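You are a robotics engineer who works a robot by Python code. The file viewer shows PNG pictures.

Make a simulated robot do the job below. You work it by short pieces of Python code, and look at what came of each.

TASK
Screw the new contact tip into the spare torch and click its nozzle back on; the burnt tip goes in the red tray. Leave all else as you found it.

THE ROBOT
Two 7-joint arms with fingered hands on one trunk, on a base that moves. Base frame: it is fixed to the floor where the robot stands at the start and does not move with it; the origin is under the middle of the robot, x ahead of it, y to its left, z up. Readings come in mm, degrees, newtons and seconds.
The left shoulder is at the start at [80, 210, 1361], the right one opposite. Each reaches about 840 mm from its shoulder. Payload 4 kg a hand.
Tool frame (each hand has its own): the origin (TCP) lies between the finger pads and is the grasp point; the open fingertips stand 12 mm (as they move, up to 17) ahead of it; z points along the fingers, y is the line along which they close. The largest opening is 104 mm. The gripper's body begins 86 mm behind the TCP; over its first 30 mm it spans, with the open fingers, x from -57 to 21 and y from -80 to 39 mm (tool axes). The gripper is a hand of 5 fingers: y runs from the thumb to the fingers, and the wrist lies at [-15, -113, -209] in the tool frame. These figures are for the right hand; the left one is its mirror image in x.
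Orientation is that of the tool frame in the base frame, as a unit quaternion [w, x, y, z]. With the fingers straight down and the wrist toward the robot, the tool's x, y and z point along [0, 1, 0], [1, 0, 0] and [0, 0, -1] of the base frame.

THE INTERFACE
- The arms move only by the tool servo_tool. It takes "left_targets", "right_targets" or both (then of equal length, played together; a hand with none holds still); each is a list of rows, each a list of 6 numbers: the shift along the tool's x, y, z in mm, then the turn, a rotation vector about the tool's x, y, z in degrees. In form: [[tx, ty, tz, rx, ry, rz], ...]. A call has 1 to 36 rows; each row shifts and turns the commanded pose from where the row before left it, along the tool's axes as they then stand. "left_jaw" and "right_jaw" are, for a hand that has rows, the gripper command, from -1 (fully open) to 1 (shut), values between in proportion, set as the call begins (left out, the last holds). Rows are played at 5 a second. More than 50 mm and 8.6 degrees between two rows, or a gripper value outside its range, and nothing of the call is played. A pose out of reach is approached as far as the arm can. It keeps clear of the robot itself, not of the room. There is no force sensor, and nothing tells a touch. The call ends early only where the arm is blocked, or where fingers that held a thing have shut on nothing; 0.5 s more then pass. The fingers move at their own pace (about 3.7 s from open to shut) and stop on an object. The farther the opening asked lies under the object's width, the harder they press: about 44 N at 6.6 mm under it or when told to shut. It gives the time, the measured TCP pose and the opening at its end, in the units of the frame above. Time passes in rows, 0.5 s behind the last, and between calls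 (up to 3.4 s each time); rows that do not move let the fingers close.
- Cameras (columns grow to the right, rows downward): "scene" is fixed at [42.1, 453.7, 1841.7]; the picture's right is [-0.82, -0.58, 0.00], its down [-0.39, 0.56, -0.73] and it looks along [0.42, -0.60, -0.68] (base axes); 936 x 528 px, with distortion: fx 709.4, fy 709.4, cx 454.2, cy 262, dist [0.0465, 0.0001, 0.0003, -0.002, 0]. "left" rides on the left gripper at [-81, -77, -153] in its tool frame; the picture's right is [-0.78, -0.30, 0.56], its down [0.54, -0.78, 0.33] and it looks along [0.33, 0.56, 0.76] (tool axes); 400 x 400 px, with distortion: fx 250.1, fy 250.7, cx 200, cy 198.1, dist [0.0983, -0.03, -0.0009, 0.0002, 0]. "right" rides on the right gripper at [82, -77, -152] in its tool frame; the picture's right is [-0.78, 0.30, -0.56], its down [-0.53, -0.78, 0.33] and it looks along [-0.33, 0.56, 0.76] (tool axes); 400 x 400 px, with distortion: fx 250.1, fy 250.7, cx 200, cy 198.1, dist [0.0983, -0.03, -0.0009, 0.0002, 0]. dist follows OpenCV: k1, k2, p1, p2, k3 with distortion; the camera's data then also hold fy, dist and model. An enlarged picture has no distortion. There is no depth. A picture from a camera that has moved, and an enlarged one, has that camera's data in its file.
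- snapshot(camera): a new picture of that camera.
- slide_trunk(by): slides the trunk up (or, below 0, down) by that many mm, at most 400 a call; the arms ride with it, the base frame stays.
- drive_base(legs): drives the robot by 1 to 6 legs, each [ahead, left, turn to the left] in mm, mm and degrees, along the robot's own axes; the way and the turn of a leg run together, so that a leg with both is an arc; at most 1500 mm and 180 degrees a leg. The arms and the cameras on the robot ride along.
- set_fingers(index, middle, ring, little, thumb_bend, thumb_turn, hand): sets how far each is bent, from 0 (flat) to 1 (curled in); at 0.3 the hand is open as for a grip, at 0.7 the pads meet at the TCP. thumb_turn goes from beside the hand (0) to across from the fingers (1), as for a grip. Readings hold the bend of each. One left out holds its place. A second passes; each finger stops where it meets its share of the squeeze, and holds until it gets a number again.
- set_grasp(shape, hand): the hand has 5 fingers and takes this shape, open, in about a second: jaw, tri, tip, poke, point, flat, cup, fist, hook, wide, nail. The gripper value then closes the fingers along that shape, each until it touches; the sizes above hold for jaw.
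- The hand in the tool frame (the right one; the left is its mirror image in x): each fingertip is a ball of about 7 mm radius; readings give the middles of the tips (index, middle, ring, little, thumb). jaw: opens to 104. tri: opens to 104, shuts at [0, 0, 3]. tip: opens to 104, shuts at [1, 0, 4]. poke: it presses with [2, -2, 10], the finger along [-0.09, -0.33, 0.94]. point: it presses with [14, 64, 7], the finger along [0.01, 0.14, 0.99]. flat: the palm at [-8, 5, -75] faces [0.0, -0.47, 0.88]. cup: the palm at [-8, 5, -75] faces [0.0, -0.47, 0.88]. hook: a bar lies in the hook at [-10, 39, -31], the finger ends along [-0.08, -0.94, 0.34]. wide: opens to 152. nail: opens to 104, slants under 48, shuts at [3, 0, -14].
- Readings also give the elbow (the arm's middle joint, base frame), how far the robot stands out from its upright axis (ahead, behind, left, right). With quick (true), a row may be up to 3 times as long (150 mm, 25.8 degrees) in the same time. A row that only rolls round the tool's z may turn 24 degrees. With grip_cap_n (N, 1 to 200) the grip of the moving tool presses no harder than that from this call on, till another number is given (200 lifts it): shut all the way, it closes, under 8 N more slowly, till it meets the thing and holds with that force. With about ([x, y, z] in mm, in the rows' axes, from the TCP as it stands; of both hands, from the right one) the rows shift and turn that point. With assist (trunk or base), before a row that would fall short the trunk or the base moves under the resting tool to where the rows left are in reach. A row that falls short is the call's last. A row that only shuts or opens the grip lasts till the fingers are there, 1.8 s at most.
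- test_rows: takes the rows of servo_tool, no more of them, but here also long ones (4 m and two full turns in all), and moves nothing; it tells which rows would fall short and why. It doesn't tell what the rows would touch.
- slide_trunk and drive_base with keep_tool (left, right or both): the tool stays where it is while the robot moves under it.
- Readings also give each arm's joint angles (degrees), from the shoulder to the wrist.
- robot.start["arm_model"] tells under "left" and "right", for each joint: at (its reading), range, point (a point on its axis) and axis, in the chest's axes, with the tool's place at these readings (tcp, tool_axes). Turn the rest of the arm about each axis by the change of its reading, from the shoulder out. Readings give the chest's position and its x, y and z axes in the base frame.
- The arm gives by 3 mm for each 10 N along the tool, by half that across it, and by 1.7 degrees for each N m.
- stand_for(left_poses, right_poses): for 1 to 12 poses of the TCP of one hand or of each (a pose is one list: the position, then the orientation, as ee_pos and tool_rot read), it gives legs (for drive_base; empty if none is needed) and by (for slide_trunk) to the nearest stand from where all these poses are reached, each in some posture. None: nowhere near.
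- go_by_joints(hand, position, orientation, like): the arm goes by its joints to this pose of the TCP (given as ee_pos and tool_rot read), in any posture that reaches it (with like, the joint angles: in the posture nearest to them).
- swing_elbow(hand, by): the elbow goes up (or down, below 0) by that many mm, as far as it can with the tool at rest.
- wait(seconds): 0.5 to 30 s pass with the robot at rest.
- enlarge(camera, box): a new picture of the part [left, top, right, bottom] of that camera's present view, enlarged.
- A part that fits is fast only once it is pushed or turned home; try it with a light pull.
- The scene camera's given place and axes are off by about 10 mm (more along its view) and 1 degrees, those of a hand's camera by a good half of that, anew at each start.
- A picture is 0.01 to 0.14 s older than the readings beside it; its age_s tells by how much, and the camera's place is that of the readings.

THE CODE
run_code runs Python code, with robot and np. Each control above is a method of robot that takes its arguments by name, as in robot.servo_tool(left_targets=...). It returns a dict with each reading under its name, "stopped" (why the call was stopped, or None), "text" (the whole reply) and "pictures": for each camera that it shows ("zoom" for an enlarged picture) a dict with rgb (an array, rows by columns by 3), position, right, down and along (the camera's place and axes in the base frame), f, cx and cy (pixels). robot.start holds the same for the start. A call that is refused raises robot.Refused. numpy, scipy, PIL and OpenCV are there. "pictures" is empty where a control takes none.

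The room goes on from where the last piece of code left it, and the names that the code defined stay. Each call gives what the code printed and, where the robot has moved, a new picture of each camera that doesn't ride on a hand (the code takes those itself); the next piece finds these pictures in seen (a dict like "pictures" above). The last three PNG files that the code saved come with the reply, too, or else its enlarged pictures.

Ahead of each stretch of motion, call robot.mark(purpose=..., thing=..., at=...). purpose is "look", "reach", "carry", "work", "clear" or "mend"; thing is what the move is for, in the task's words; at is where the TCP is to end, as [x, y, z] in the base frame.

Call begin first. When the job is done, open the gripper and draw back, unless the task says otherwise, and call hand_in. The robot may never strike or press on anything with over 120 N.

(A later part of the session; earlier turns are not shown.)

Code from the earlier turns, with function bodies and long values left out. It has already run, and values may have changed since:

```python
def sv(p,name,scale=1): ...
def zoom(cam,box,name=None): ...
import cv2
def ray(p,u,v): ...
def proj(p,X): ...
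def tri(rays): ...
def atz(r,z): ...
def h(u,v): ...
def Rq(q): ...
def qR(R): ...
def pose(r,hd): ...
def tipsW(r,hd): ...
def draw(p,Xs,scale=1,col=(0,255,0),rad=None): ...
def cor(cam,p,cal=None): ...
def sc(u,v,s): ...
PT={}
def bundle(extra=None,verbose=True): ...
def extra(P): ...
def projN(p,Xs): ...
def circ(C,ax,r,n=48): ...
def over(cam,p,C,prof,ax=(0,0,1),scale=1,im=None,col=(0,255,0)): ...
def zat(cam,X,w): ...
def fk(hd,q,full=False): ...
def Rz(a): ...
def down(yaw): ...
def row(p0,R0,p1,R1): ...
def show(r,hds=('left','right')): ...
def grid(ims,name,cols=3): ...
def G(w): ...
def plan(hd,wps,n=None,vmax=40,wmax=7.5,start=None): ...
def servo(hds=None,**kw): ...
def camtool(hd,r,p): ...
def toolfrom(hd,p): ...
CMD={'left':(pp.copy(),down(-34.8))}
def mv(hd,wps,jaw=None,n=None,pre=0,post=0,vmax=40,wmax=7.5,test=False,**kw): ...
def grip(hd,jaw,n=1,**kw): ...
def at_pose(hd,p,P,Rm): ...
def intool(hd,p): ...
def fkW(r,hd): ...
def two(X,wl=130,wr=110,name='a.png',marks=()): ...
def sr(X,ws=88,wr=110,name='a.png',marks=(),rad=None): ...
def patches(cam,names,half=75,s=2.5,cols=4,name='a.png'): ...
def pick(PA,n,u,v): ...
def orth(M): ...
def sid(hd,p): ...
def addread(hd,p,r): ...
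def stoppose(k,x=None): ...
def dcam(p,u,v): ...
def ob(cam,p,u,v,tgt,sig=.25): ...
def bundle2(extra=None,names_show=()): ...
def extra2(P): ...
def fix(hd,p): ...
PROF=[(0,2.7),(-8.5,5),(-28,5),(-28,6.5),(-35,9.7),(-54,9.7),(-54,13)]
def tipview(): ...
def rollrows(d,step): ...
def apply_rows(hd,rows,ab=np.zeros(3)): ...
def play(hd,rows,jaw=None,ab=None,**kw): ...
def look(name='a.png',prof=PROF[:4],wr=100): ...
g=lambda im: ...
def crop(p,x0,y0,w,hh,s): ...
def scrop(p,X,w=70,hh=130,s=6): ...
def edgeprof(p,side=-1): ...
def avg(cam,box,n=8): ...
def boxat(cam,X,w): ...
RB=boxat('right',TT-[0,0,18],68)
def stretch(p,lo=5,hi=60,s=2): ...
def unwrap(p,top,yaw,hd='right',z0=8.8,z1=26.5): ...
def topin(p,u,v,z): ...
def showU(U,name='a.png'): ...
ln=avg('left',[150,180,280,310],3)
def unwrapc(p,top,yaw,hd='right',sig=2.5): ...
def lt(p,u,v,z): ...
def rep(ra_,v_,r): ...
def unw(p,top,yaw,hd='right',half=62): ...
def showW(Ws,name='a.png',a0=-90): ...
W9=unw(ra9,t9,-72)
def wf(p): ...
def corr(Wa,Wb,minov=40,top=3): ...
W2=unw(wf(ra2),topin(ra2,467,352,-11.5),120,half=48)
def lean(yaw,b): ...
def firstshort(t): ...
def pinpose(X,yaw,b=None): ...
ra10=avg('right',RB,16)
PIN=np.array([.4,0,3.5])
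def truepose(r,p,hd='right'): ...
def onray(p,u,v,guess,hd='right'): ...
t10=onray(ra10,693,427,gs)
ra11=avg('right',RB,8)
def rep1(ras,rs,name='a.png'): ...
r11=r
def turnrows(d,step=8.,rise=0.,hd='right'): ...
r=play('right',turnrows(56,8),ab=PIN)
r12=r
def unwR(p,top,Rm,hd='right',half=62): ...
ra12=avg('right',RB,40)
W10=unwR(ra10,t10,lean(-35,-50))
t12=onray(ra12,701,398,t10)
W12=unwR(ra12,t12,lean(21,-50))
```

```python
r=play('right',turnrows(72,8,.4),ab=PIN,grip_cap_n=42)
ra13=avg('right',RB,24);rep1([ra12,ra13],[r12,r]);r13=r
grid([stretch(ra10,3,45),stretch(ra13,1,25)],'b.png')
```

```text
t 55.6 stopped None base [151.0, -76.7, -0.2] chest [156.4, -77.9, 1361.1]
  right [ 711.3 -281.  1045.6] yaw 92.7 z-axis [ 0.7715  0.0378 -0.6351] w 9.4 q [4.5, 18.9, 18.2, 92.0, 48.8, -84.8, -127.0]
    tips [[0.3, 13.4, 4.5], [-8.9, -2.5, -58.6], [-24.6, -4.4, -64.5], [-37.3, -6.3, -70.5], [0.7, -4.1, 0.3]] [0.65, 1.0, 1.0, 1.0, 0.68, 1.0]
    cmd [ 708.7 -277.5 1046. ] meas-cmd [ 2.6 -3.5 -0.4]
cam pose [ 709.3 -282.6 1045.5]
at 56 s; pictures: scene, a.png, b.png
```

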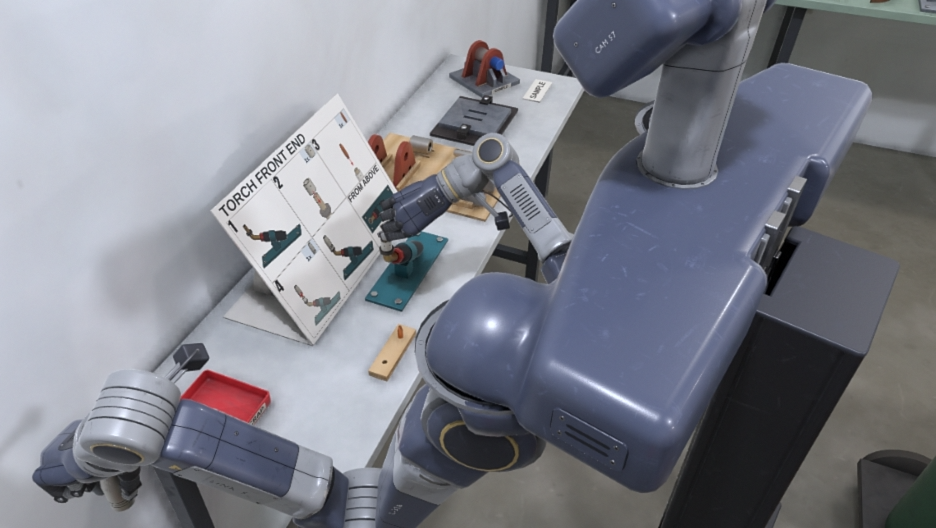

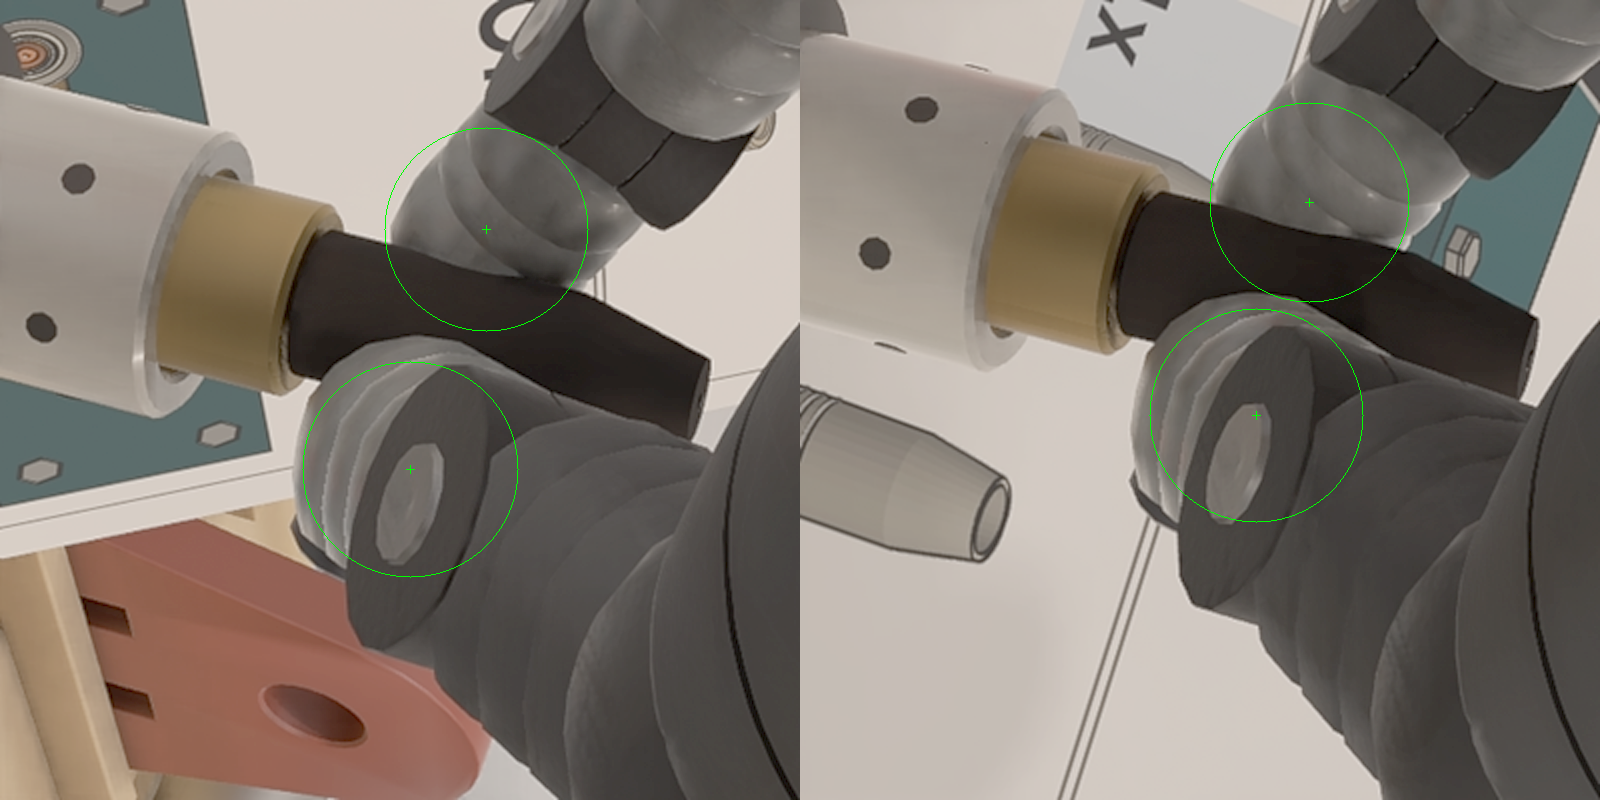

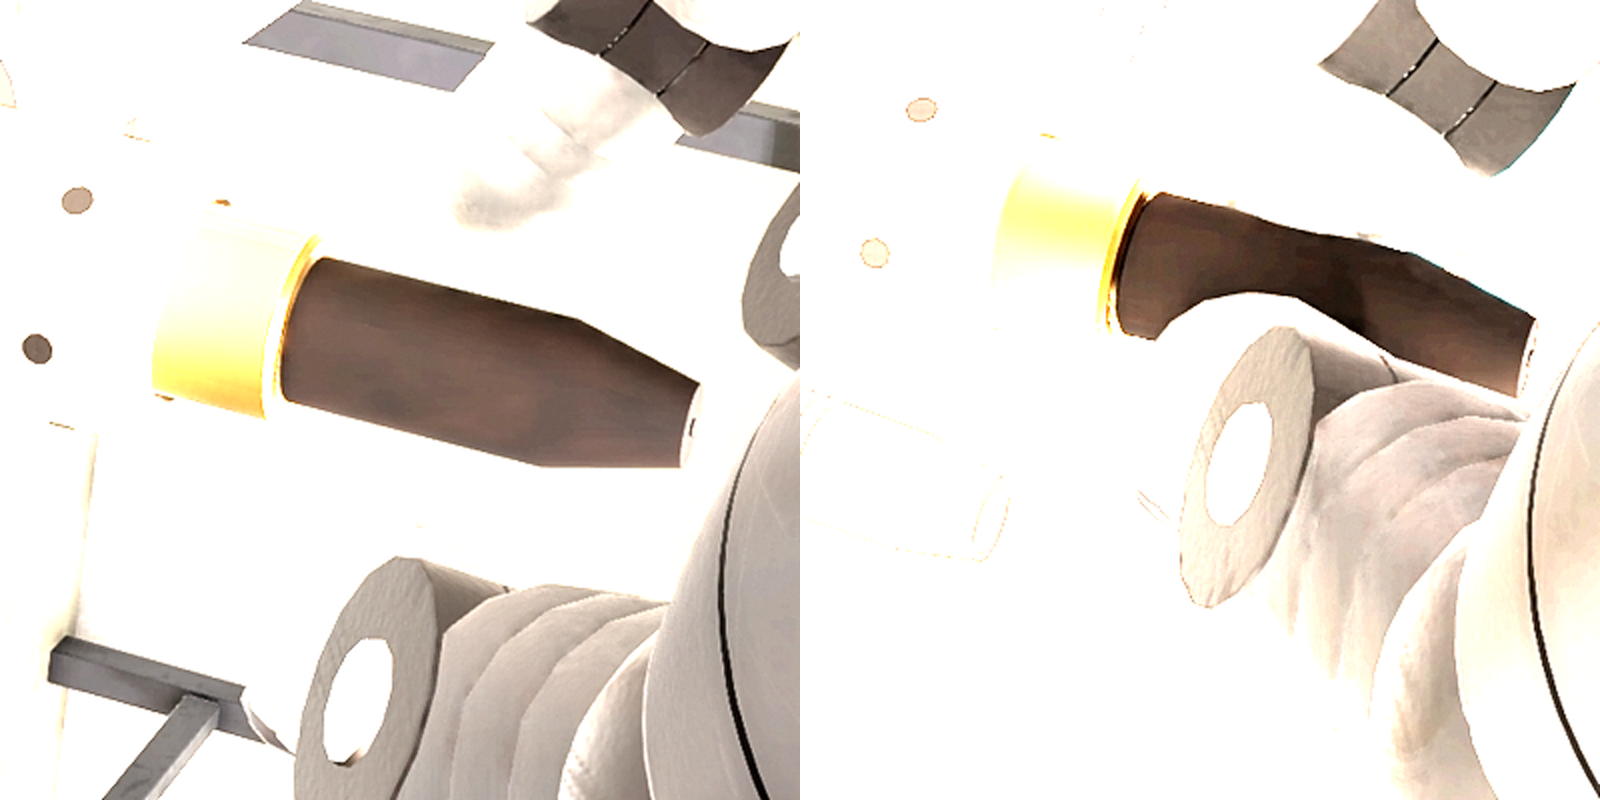

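```python
r=play('right',turnrows(57,8.2,.3),ab=PIN,grip_cap_n=20)
ra14=avg('right',RB,6);r14=r;v14=tipview()
rep(ra14,v14,r)
```

```text
t 57.6 stopped None base [151.0, -76.7, -0.2] chest [156.2, -74.7, 1359.7]
  right [ 711.1 -277.7 1045.6] yaw 150.2 z-axis [ 0.375   0.668  -0.6428] w 5.3 q [25.3, 54.9, -17.3, 36.3, 69.8, -115.6, -169.3]
    tips [[0.6, 8.0, 3.3], [-8.9, -2.5, -58.6], [-24.6, -4.4, -64.5], [-37.3, -6.3, -70.5], [-0.7, -10.5, 3.4]] [0.69, 1.0, 1.0, 1.0, 0.68, 1.0]
    cmd [ 709.9 -279.4 1046.3] meas-cmd [ 1.2  1.7 -0.7]
[ 709.42551621 -278.06684662 1044.35643883]
at 58 s; pictures: scene, a.png
```

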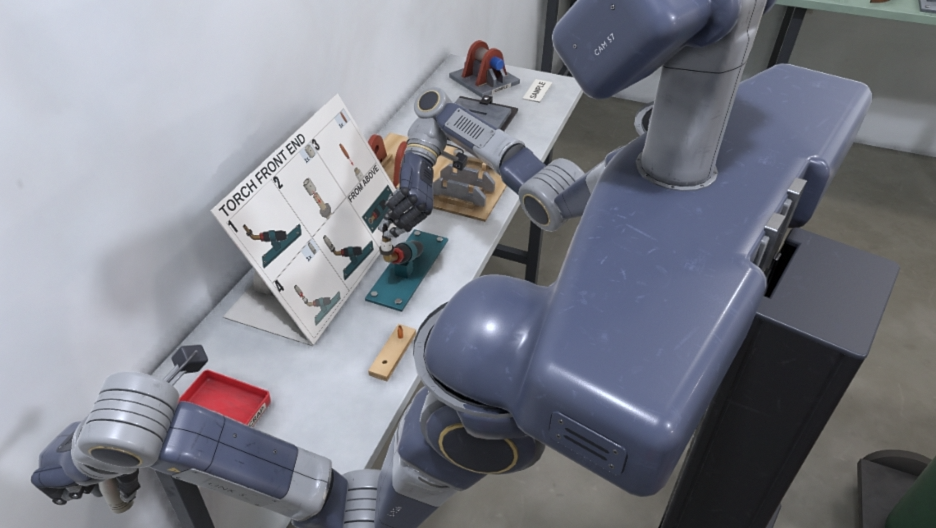

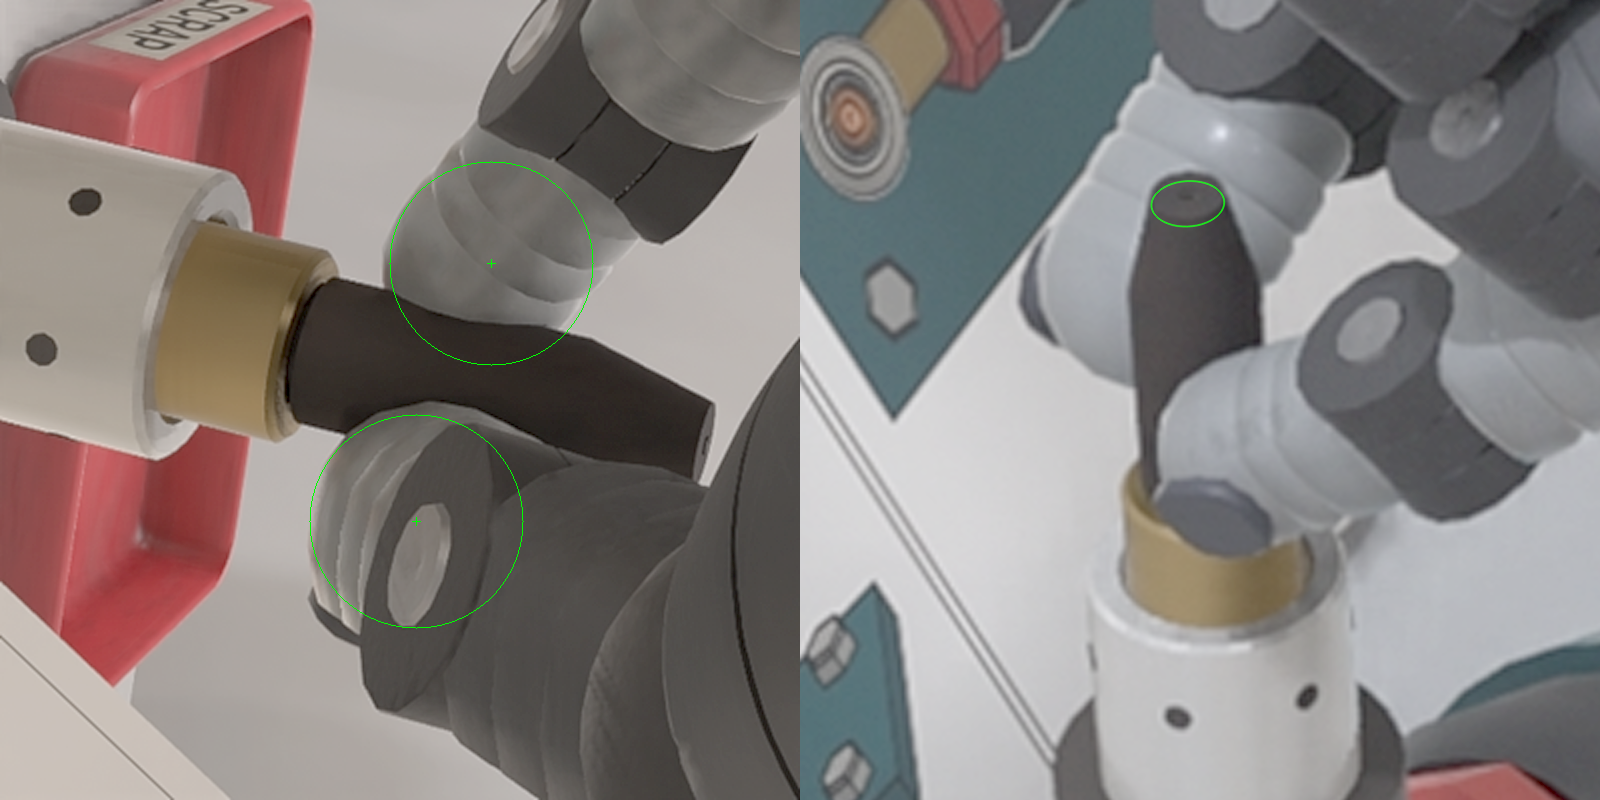

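```python
Z=[0.]*6
def rise(p):
    # along the tip's axis in the hand picture: end of the brass holder and the tip's top
    im=p['f32'];gold=(im[...,0]-im[...,2])/(im.sum(2)+10)
    m=((gold>.16)&(im[...,1]>.58*im[...,0])).astype(np.uint8);m[:,200:]=0;m[:,:50]=0
    n,lab,st,cen=cv2.connectedComponentsWithStats(cv2.morphologyEx(m,cv2.MORPH_OPEN,np.ones((5,5))))
    i=1+np.argmax(st[1:,4]);return cen[i]*2+.5,st[i,4]
print([rise(p) for p in (ra10,ra11,ra12,ra13,ra14)])
r=play('right',[Z]+turnrows(-185,13),jaw=G(22),ab=PIN,quick=True)
ra15=avg('right',RB,3);r15=r
print(rise(ra15))
rep1([ra10,ra15],[r15,r15])
```

```text
[(array([229.74231524, 310.09385219]), np.int32(6116)), (array([234.82453784, 303.23566124]), np.int32(6329)), (array([233.12989324, 282.44435458]), np.int32(6182)), (array([261.04186235, 242.4248583 ]), np.int32(6175)), (array([229.99935233, 328.44753886]), np.int32(6176))]
t 62.8 stopped None base [151.0, -76.7, -0.2] chest [156.1, -74.5, 1359.3]
  right [ 713.4 -275.5 1046.6] yaw -34.8 z-axis [-0.4385 -0.6317 -0.6393] w 24.7 q [-18.3, 49.8, -11.8, 45.0, -50.2, -106.5, 31.8]
    tips [[-0.1, 17.5, 3.3], [-7.9, -3.7, -47.0], [-25.3, -7.1, -54.9], [-36.5, -9.0, -62.3], [-0.7, -18.3, 2.7]] [0.61, 0.93, 0.95, 0.96, 0.6, 1.0]
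    cmd [ 712.5 -275.4 1046.3] meas-cmd [ 0.9 -0.1  0.3]
(array([218.55512821, 325.74391026]), np.int32(6240))
cam pose [ 712.3 -275.1 1046.7]
at 63 s; pictures: scene, a.png
```

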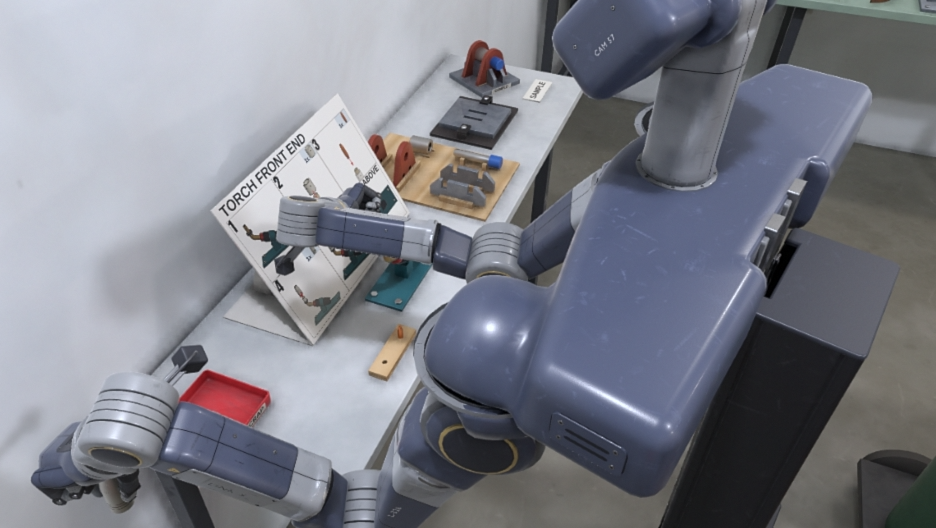

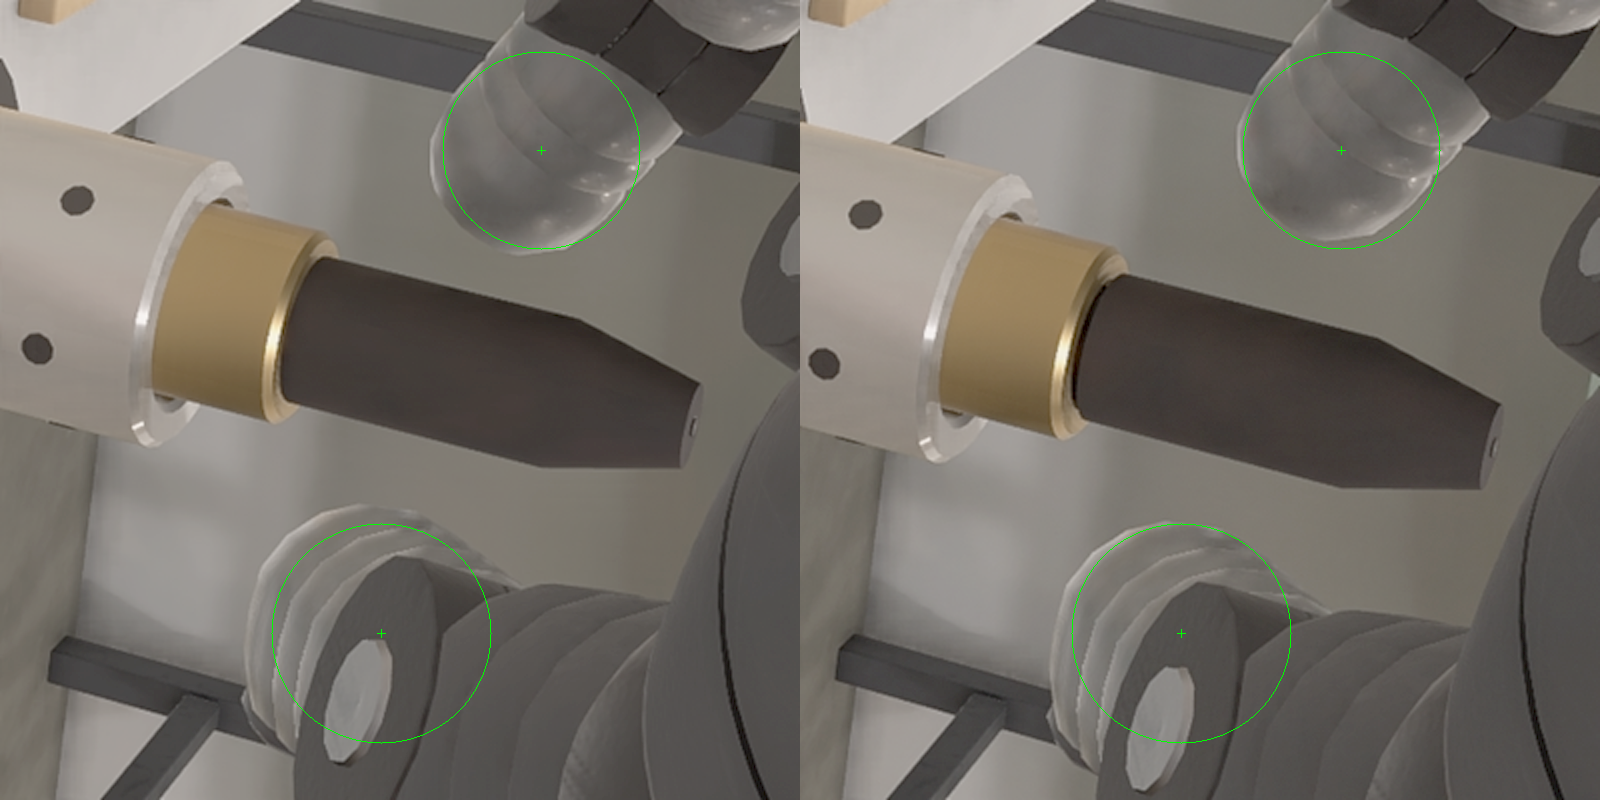

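```python
def toppix(p):
    # end of the tip along the axis that starts at the holder's middle
    c,_=rise(p);d=np.array([693,427.])-rise(ra10)[0];L0=np.linalg.norm(d);d/=L0
    return c,d,L0
def ruler(p):
    im=g(draw(p,[],2));c,d,L0=toppix(p);nv=np.array([-d[1],d[0]])
    for k in range(0,7):
        a=c+d*(L0+k*14.9);cv2.line(im,tuple(np.round(a-nv*(70 if k%5==0 else 55)).astype(int)),tuple(np.round(a-nv*12).astype(int)),(0,255,0),1,cv2.LINE_AA)
    return im
r=play('right',[Z]+turnrows(180,8.3,2.2),jaw=1,ab=PIN,grip_cap_n=18)
ra16=avg('right',RB,3);v16=tipview()
def rep2(p,v): grid([ruler(p),g(over('scene',v,PT['burnt'],PROF[:1],scale=4)[440:1240,1450:2250])],'a.png');print(rise(p))
rep2(ra16,v16)
```

```text
t 69.0 stopped None base [151.0, -76.7, -0.2] chest [156.5, -74.5, 1359.6]
  right [ 711.2 -277.  1048. ] yaw 145.1 z-axis [ 0.4396  0.6326 -0.6376] w 5.2 q [29.1, 51.5, -22.4, 43.8, 75.7, -111.3, -163.3]
    tips [[1.2, 9.6, 3.7], [-7.7, -2.2, -58.5], [-24.6, -5.3, -65.7], [-37.5, -6.3, -70.2], [0.6, -9.3, 3.2]] [0.68, 1.0, 1.0, 1.0, 0.67, 1.0]
    cmd [ 709.7 -279.3 1048.5] meas-cmd [ 1.5  2.3 -0.5]
(array([211.41701783, 298.32171799]), np.int32(6170))
at 69 s; pictures: scene, a.png
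```

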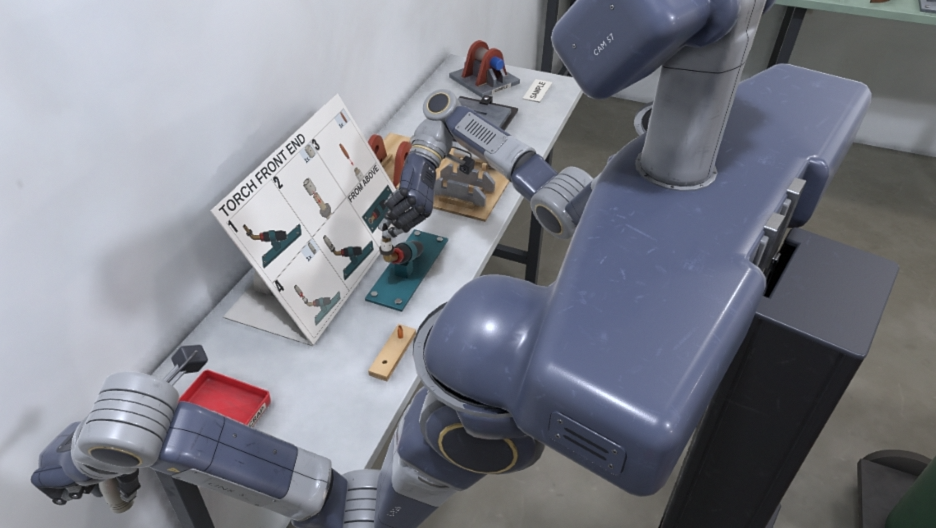

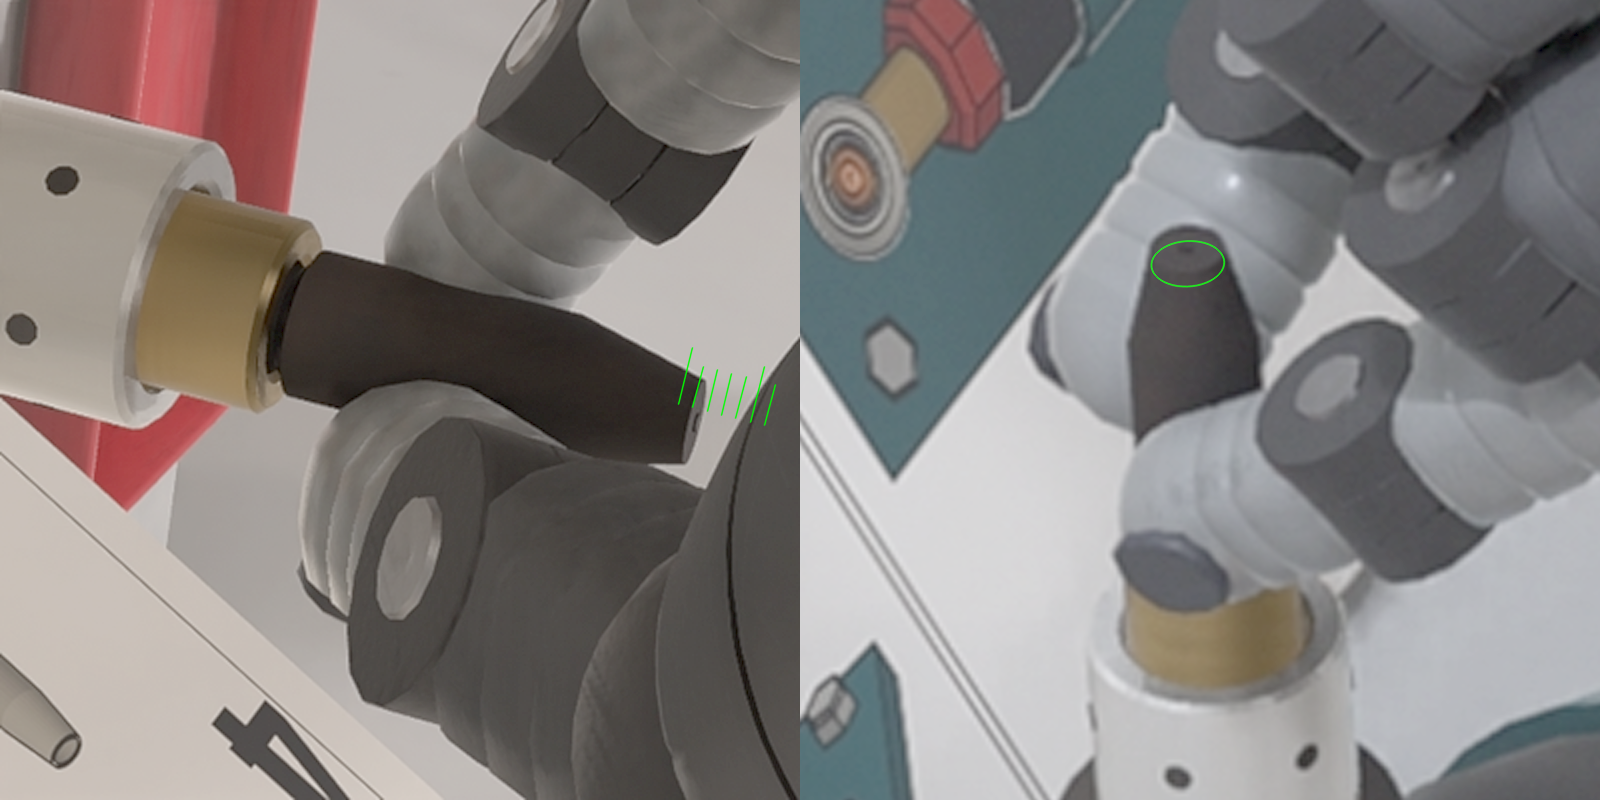

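```python
def unscrew():
    r=play('right',[Z]+turnrows(-180,13,-1.9),jaw=G(22),ab=PIN,quick=True)
    p=avg('right',RB,1);c,_=rise(p);print('   holder px',c.round(0))
    if r['stopped'] or abs((c-rise(ra10)[0])@np.array([-.245,.97]))>35: print('off centre');return r
    return play('right',[Z]+turnrows(180,8.3,2.6),jaw=1,ab=PIN)
r=unscrew()
ra17=avg('right',RB,3);v17=tipview();rep2(ra17,v17);print(r['left_fingertips'])
```

```text
t 73.5 stopped None base [151.0, -76.7, -0.2] chest [156.1, -74.6, 1359.6]
  right [ 713.6 -273.3 1047. ] yaw -35.1 z-axis [-0.4421 -0.6245 -0.6439] w 21.8 q [-17.1, 50.3, -14.8, 44.9, -47.3, -107.5, 32.8]
    tips [[0.0, 18.6, 3.5], [-8.8, -4.4, -46.6], [-25.5, -7.2, -55.8], [-36.5, -8.1, -62.0], [0.3, -19.0, 2.7]] [0.61, 0.93, 0.95, 0.96, 0.62, 1.0]
    cmd [ 712.5 -275.4 1046.6] meas-cmd [1.1 2.1 0.4]
   holder px [216. 317.]
t 79.4 stopped None base [151.0, -76.7, -0.2] chest [156.8, -75.6, 1360.2]
  right [ 712.6 -278.3 1048.3] yaw 145.0 z-axis [ 0.4368  0.6296 -0.6426] w 5.2 q [28.9, 51.5, -22.0, 44.1, 75.2, -111.7, -162.9]
    tips [[1.5, 10.3, 4.0], [-8.3, -2.1, -59.3], [-26.4, -4.7, -65.3], [-36.4, -6.4, -70.9], [0.6, -9.3, 3.0]] [0.68, 1.0, 1.0, 1.0, 0.69, 1.0]
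    cmd [ 709.7 -279.3 1049.2] meas-cmd [ 2.9  1.  -0.9]
(array([203.67068339, 295.96517002]), np.int32(6058))
[[-8.5, 13.0, 4.8], [8.9, 14.2, 2.9], [24.9, -4.5, -66.1], [37.5, -6.4, -69.6], [-0.3, -18.7, 2.2]]
at 79 s; pictures: scene, a.png
```

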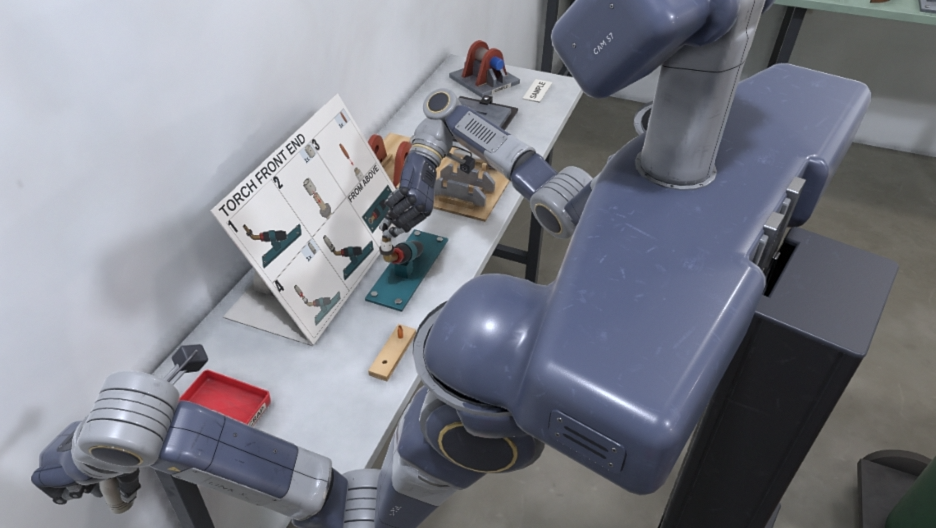

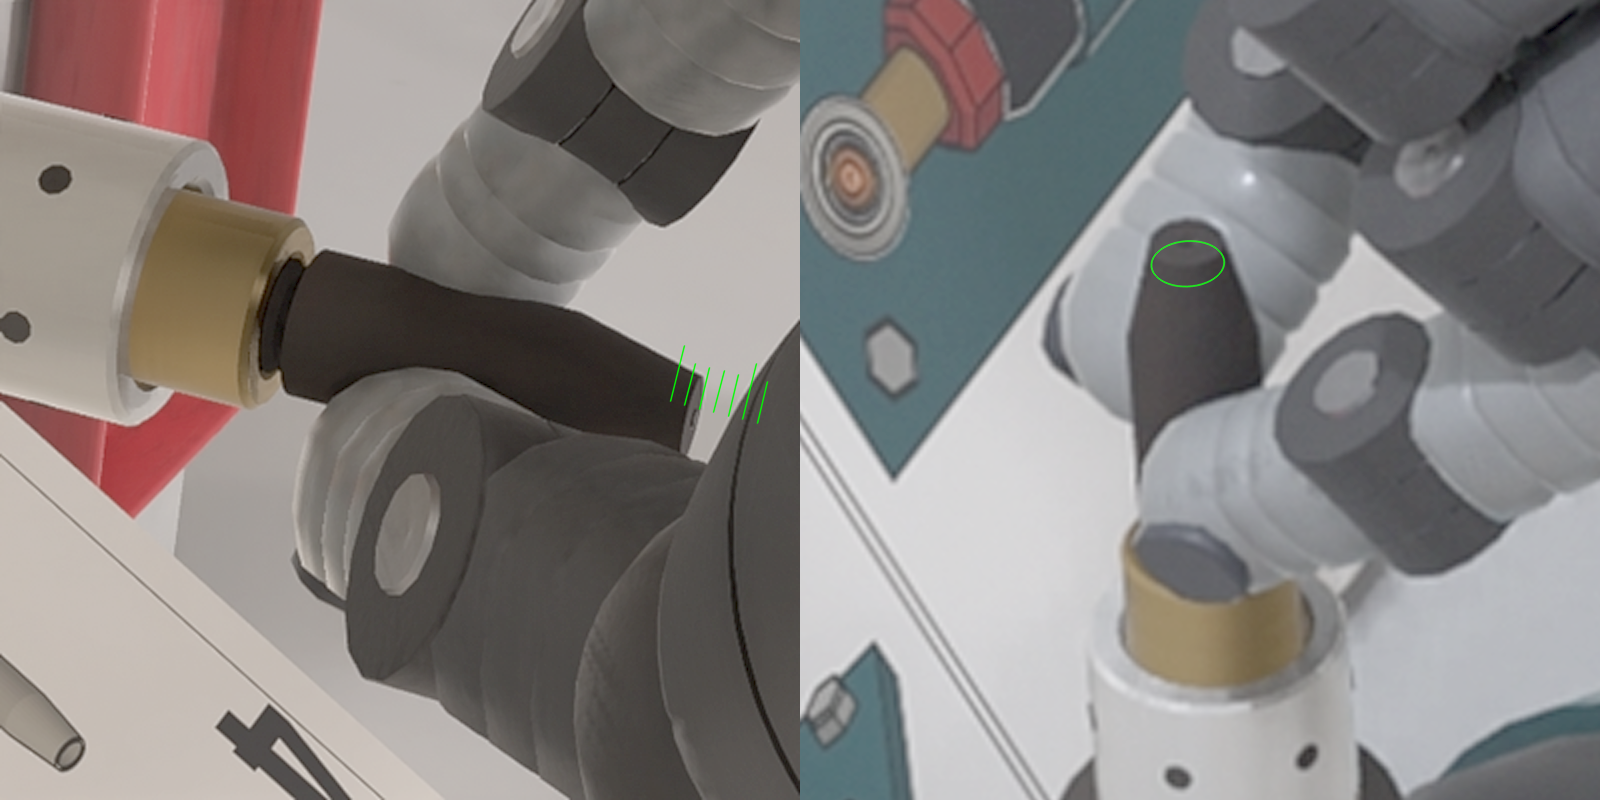

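```python
r=unscrew()
ra18=avg('right',RB,3);v18=tipview();rep2(ra18,v18);print(r['left_fingertips'])
ln3=avg('left',[150,180,280,310],1);grid([g(draw(ln,[],1.5)),g(draw(ln3,[],1.5))],'b.png')
```

```text
t 83.9 stopped None base [151.0, -76.7, -0.2] chest [155.5, -76.5, 1360.5]
  right [ 714.  -274.9 1049.4] yaw -34.9 z-axis [-0.436  -0.6298 -0.6429] w 22.3 q [-16.6, 50.0, -16.0, 45.6, -46.9, -107.7, 32.8]
    tips [[-0.5, 17.8, 4.1], [-8.8, -3.0, -47.3], [-25.0, -7.1, -55.0], [-36.3, -9.2, -62.2], [0.1, -19.8, 2.3]] [0.61, 0.93, 0.95, 0.96, 0.62, 1.0]
    cmd [ 712.5 -275.4 1047.3] meas-cmd [1.5 0.5 2.1]
   holder px [197. 313.]
t 89.9 stopped None base [151.0, -76.7, -0.2] chest [157.5, -75.0, 1360.3]
  right [ 711.1 -277.6 1049.7] yaw 145.1 z-axis [ 0.4393  0.6309 -0.6395] w 4.3 q [29.6, 51.7, -23.4, 44.4, 76.6, -111.4, -162.6]
    tips [[1.5, 9.2, 4.2], [-8.2, -1.9, -58.3], [-24.2, -3.3, -64.8], [-37.4, -5.6, -70.5], [1.2, -9.8, 2.8]] [0.67, 1.0, 1.0, 1.0, 0.68, 1.0]
    cmd [ 709.7 -279.3 1049.9] meas-cmd [ 1.4  1.7 -0.2]
(array([178.87870798, 294.47165458]), np.int32(6068))
[[-9.2, 14.2, 5.3], [9.7, 14.9, 3.9], [24.9, -4.5, -66.1], [37.5, -6.4, -69.6], [0.5, -18.4, 3.0]]
at 90 s; pictures: scene, a.png, b.png
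```

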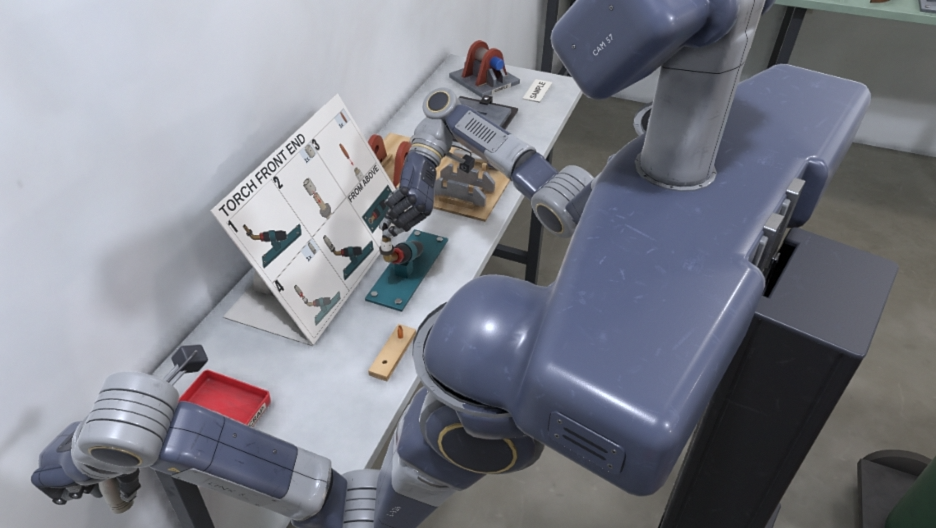

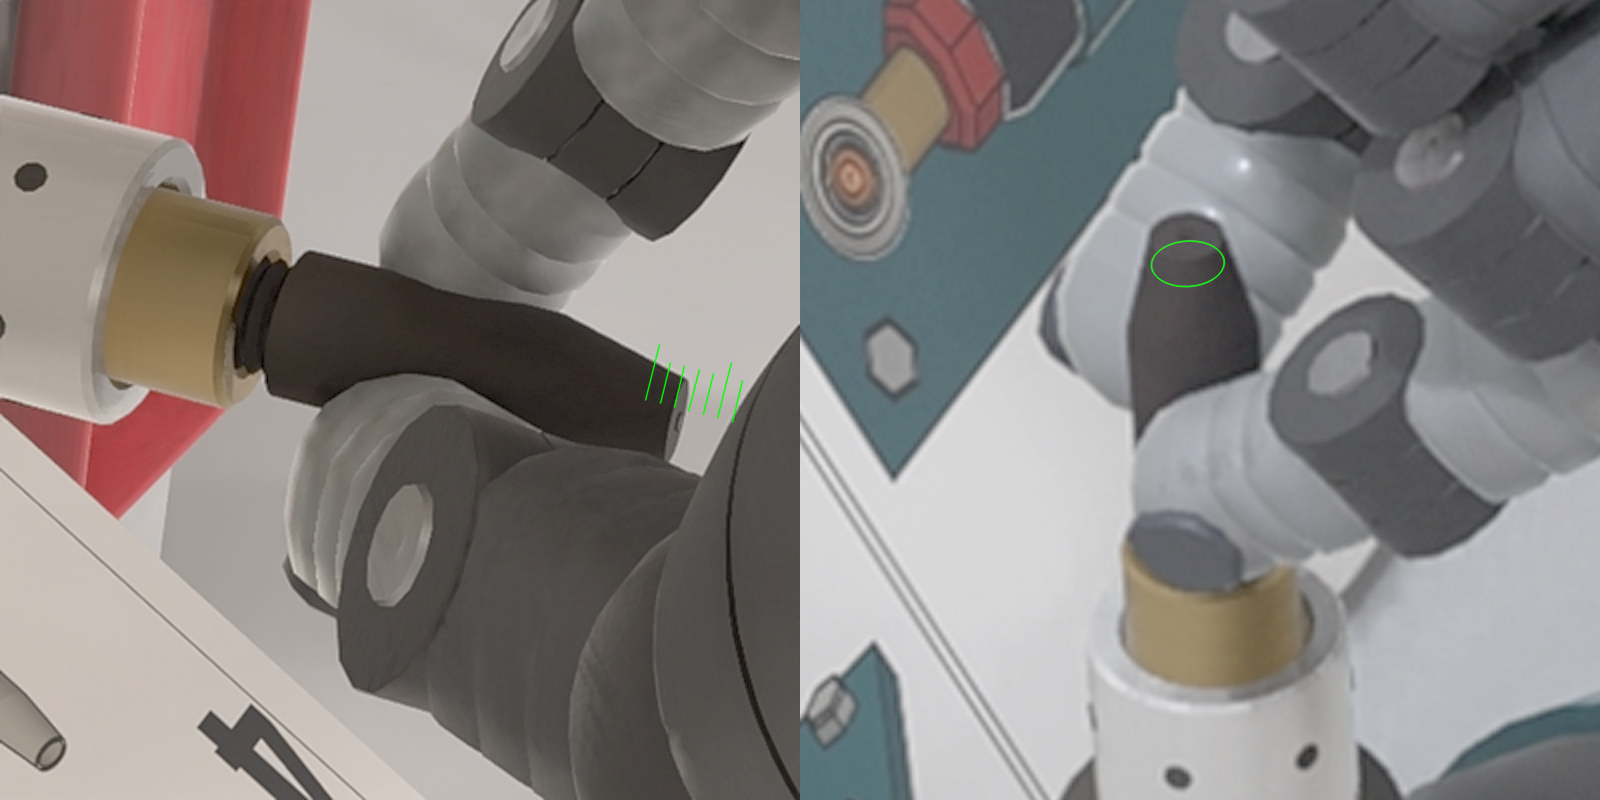

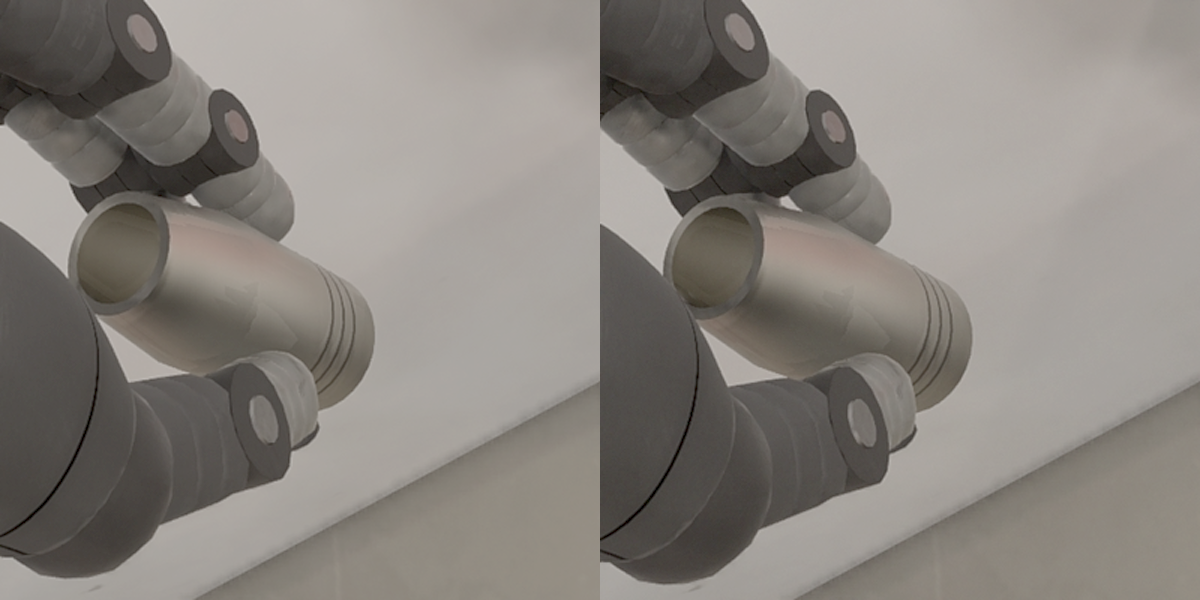

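```python
r=unscrew()
ra19=avg('right',RB,3);v19=tipview();rep2(ra19,v19)
```

```text
t 94.4 stopped None base [151.0, -76.7, -0.2] chest [155.2, -73.9, 1359.7]
  right [ 712.9 -275.3 1049.6] yaw -35.0 z-axis [-0.4368 -0.6296 -0.6426] w 20.9 q [-16.0, 50.4, -17.7, 45.3, -45.4, -108.2, 33.1]
    tips [[-0.2, 18.9, 3.9], [-8.6, -3.9, -46.7], [-25.3, -7.7, -55.6], [-35.4, -8.4, -61.8], [0.3, -19.6, 3.5]] [0.6, 0.93, 0.95, 0.96, 0.63, 1.0]
    cmd [ 712.5 -275.4 1048. ] meas-cmd [0.4 0.1 1.6]
   holder px [191. 317.]
t 100.4 stopped None base [151.0, -76.7, -0.2] chest [156.9, -75.7, 1359.9]
  right [ 712.2 -277.8 1050.5] yaw 145.1 z-axis [ 0.4396  0.6326 -0.6376] w 3.2 q [29.5, 51.7, -23.2, 44.3, 76.5, -111.6, -162.8]
    tips [[1.4, 10.2, 4.2], [-8.7, -1.8, -58.8], [-24.5, -4.4, -65.7], [-36.4, -5.1, -71.5], [1.0, -9.2, 1.9]] [0.67, 1.0, 1.0, 1.0, 0.69, 1.0]
    cmd [ 709.7 -279.3 1050.6] meas-cmd [ 2.5  1.5 -0.1]
(array([169.52530364, 285.14777328]), np.int32(5928))
at 100 s; pictures: scene, a.png
```

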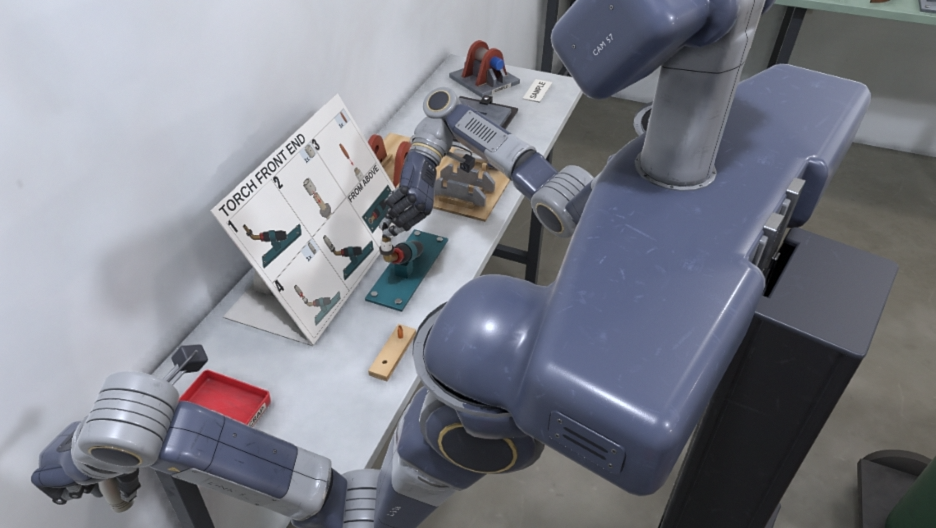

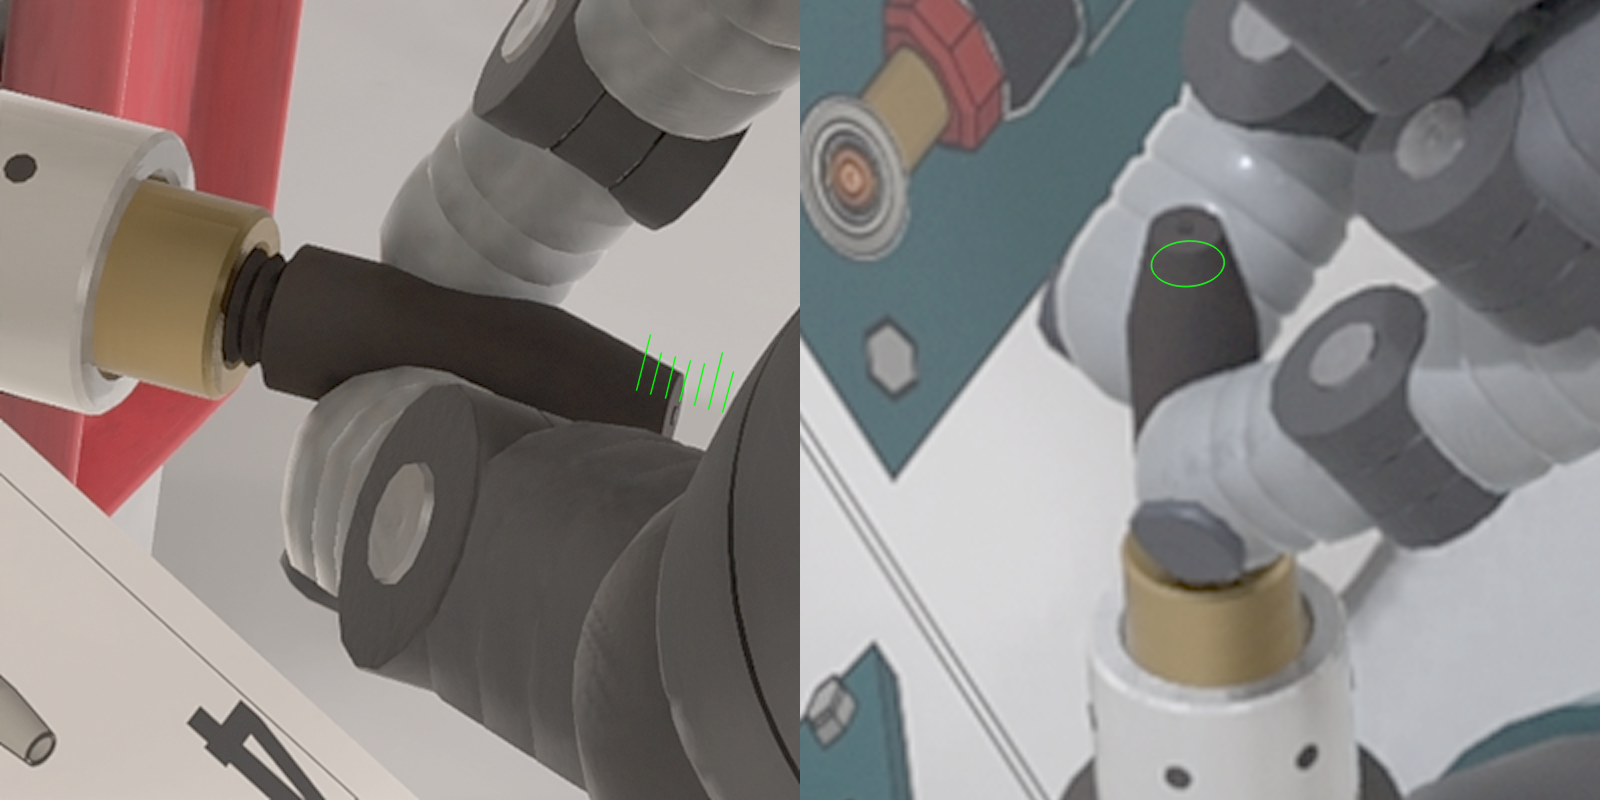

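```python
r=unscrew()
ra20=avg('right',RB,3);v20=tipview();rep2(ra20,v20)
```

```text
t 104.9 stopped None base [151.0, -76.7, -0.2] chest [155.0, -74.7, 1360.0]
  right [ 711.5 -274.6 1049.7] yaw -35.0 z-axis [-0.4428 -0.6274 -0.6405] w 22.1 q [-16.3, 50.6, -16.9, 45.2, -45.8, -108.3, 32.5]
    tips [[-0.4, 18.0, 4.4], [-8.6, -3.7, -48.7], [-24.4, -7.0, -54.8], [-35.9, -8.5, -61.6], [0.0, -19.3, 3.3]] [0.61, 0.93, 0.95, 0.96, 0.62, 1.0]
    cmd [ 712.5 -275.4 1048.7] meas-cmd [-1.   0.8  1. ]
   holder px [175. 303.]
t 110.9 stopped None base [151.0, -76.7, -0.2] chest [156.9, -76.4, 1360.4]
  right [ 711.  -278.1 1051.9] yaw 145.1 z-axis [ 0.4383  0.6323 -0.6389] w 3.5 q [30.2, 51.9, -25.2, 44.6, 78.1, -110.9, -162.2]
    tips [[1.4, 9.0, 3.8], [-8.9, -3.2, -59.1], [-24.6, -3.3, -65.9], [-36.7, -4.3, -69.8], [0.4, -9.1, 2.9]] [0.67, 1.0, 1.0, 1.0, 0.69, 1.0]
    cmd [ 709.7 -279.3 1051.3] meas-cmd [1.3 1.2 0.6]
(array([163.67278769, 283.5587618 ]), np.int32(5718))
at 111 s; pictures: scene, a.png
```

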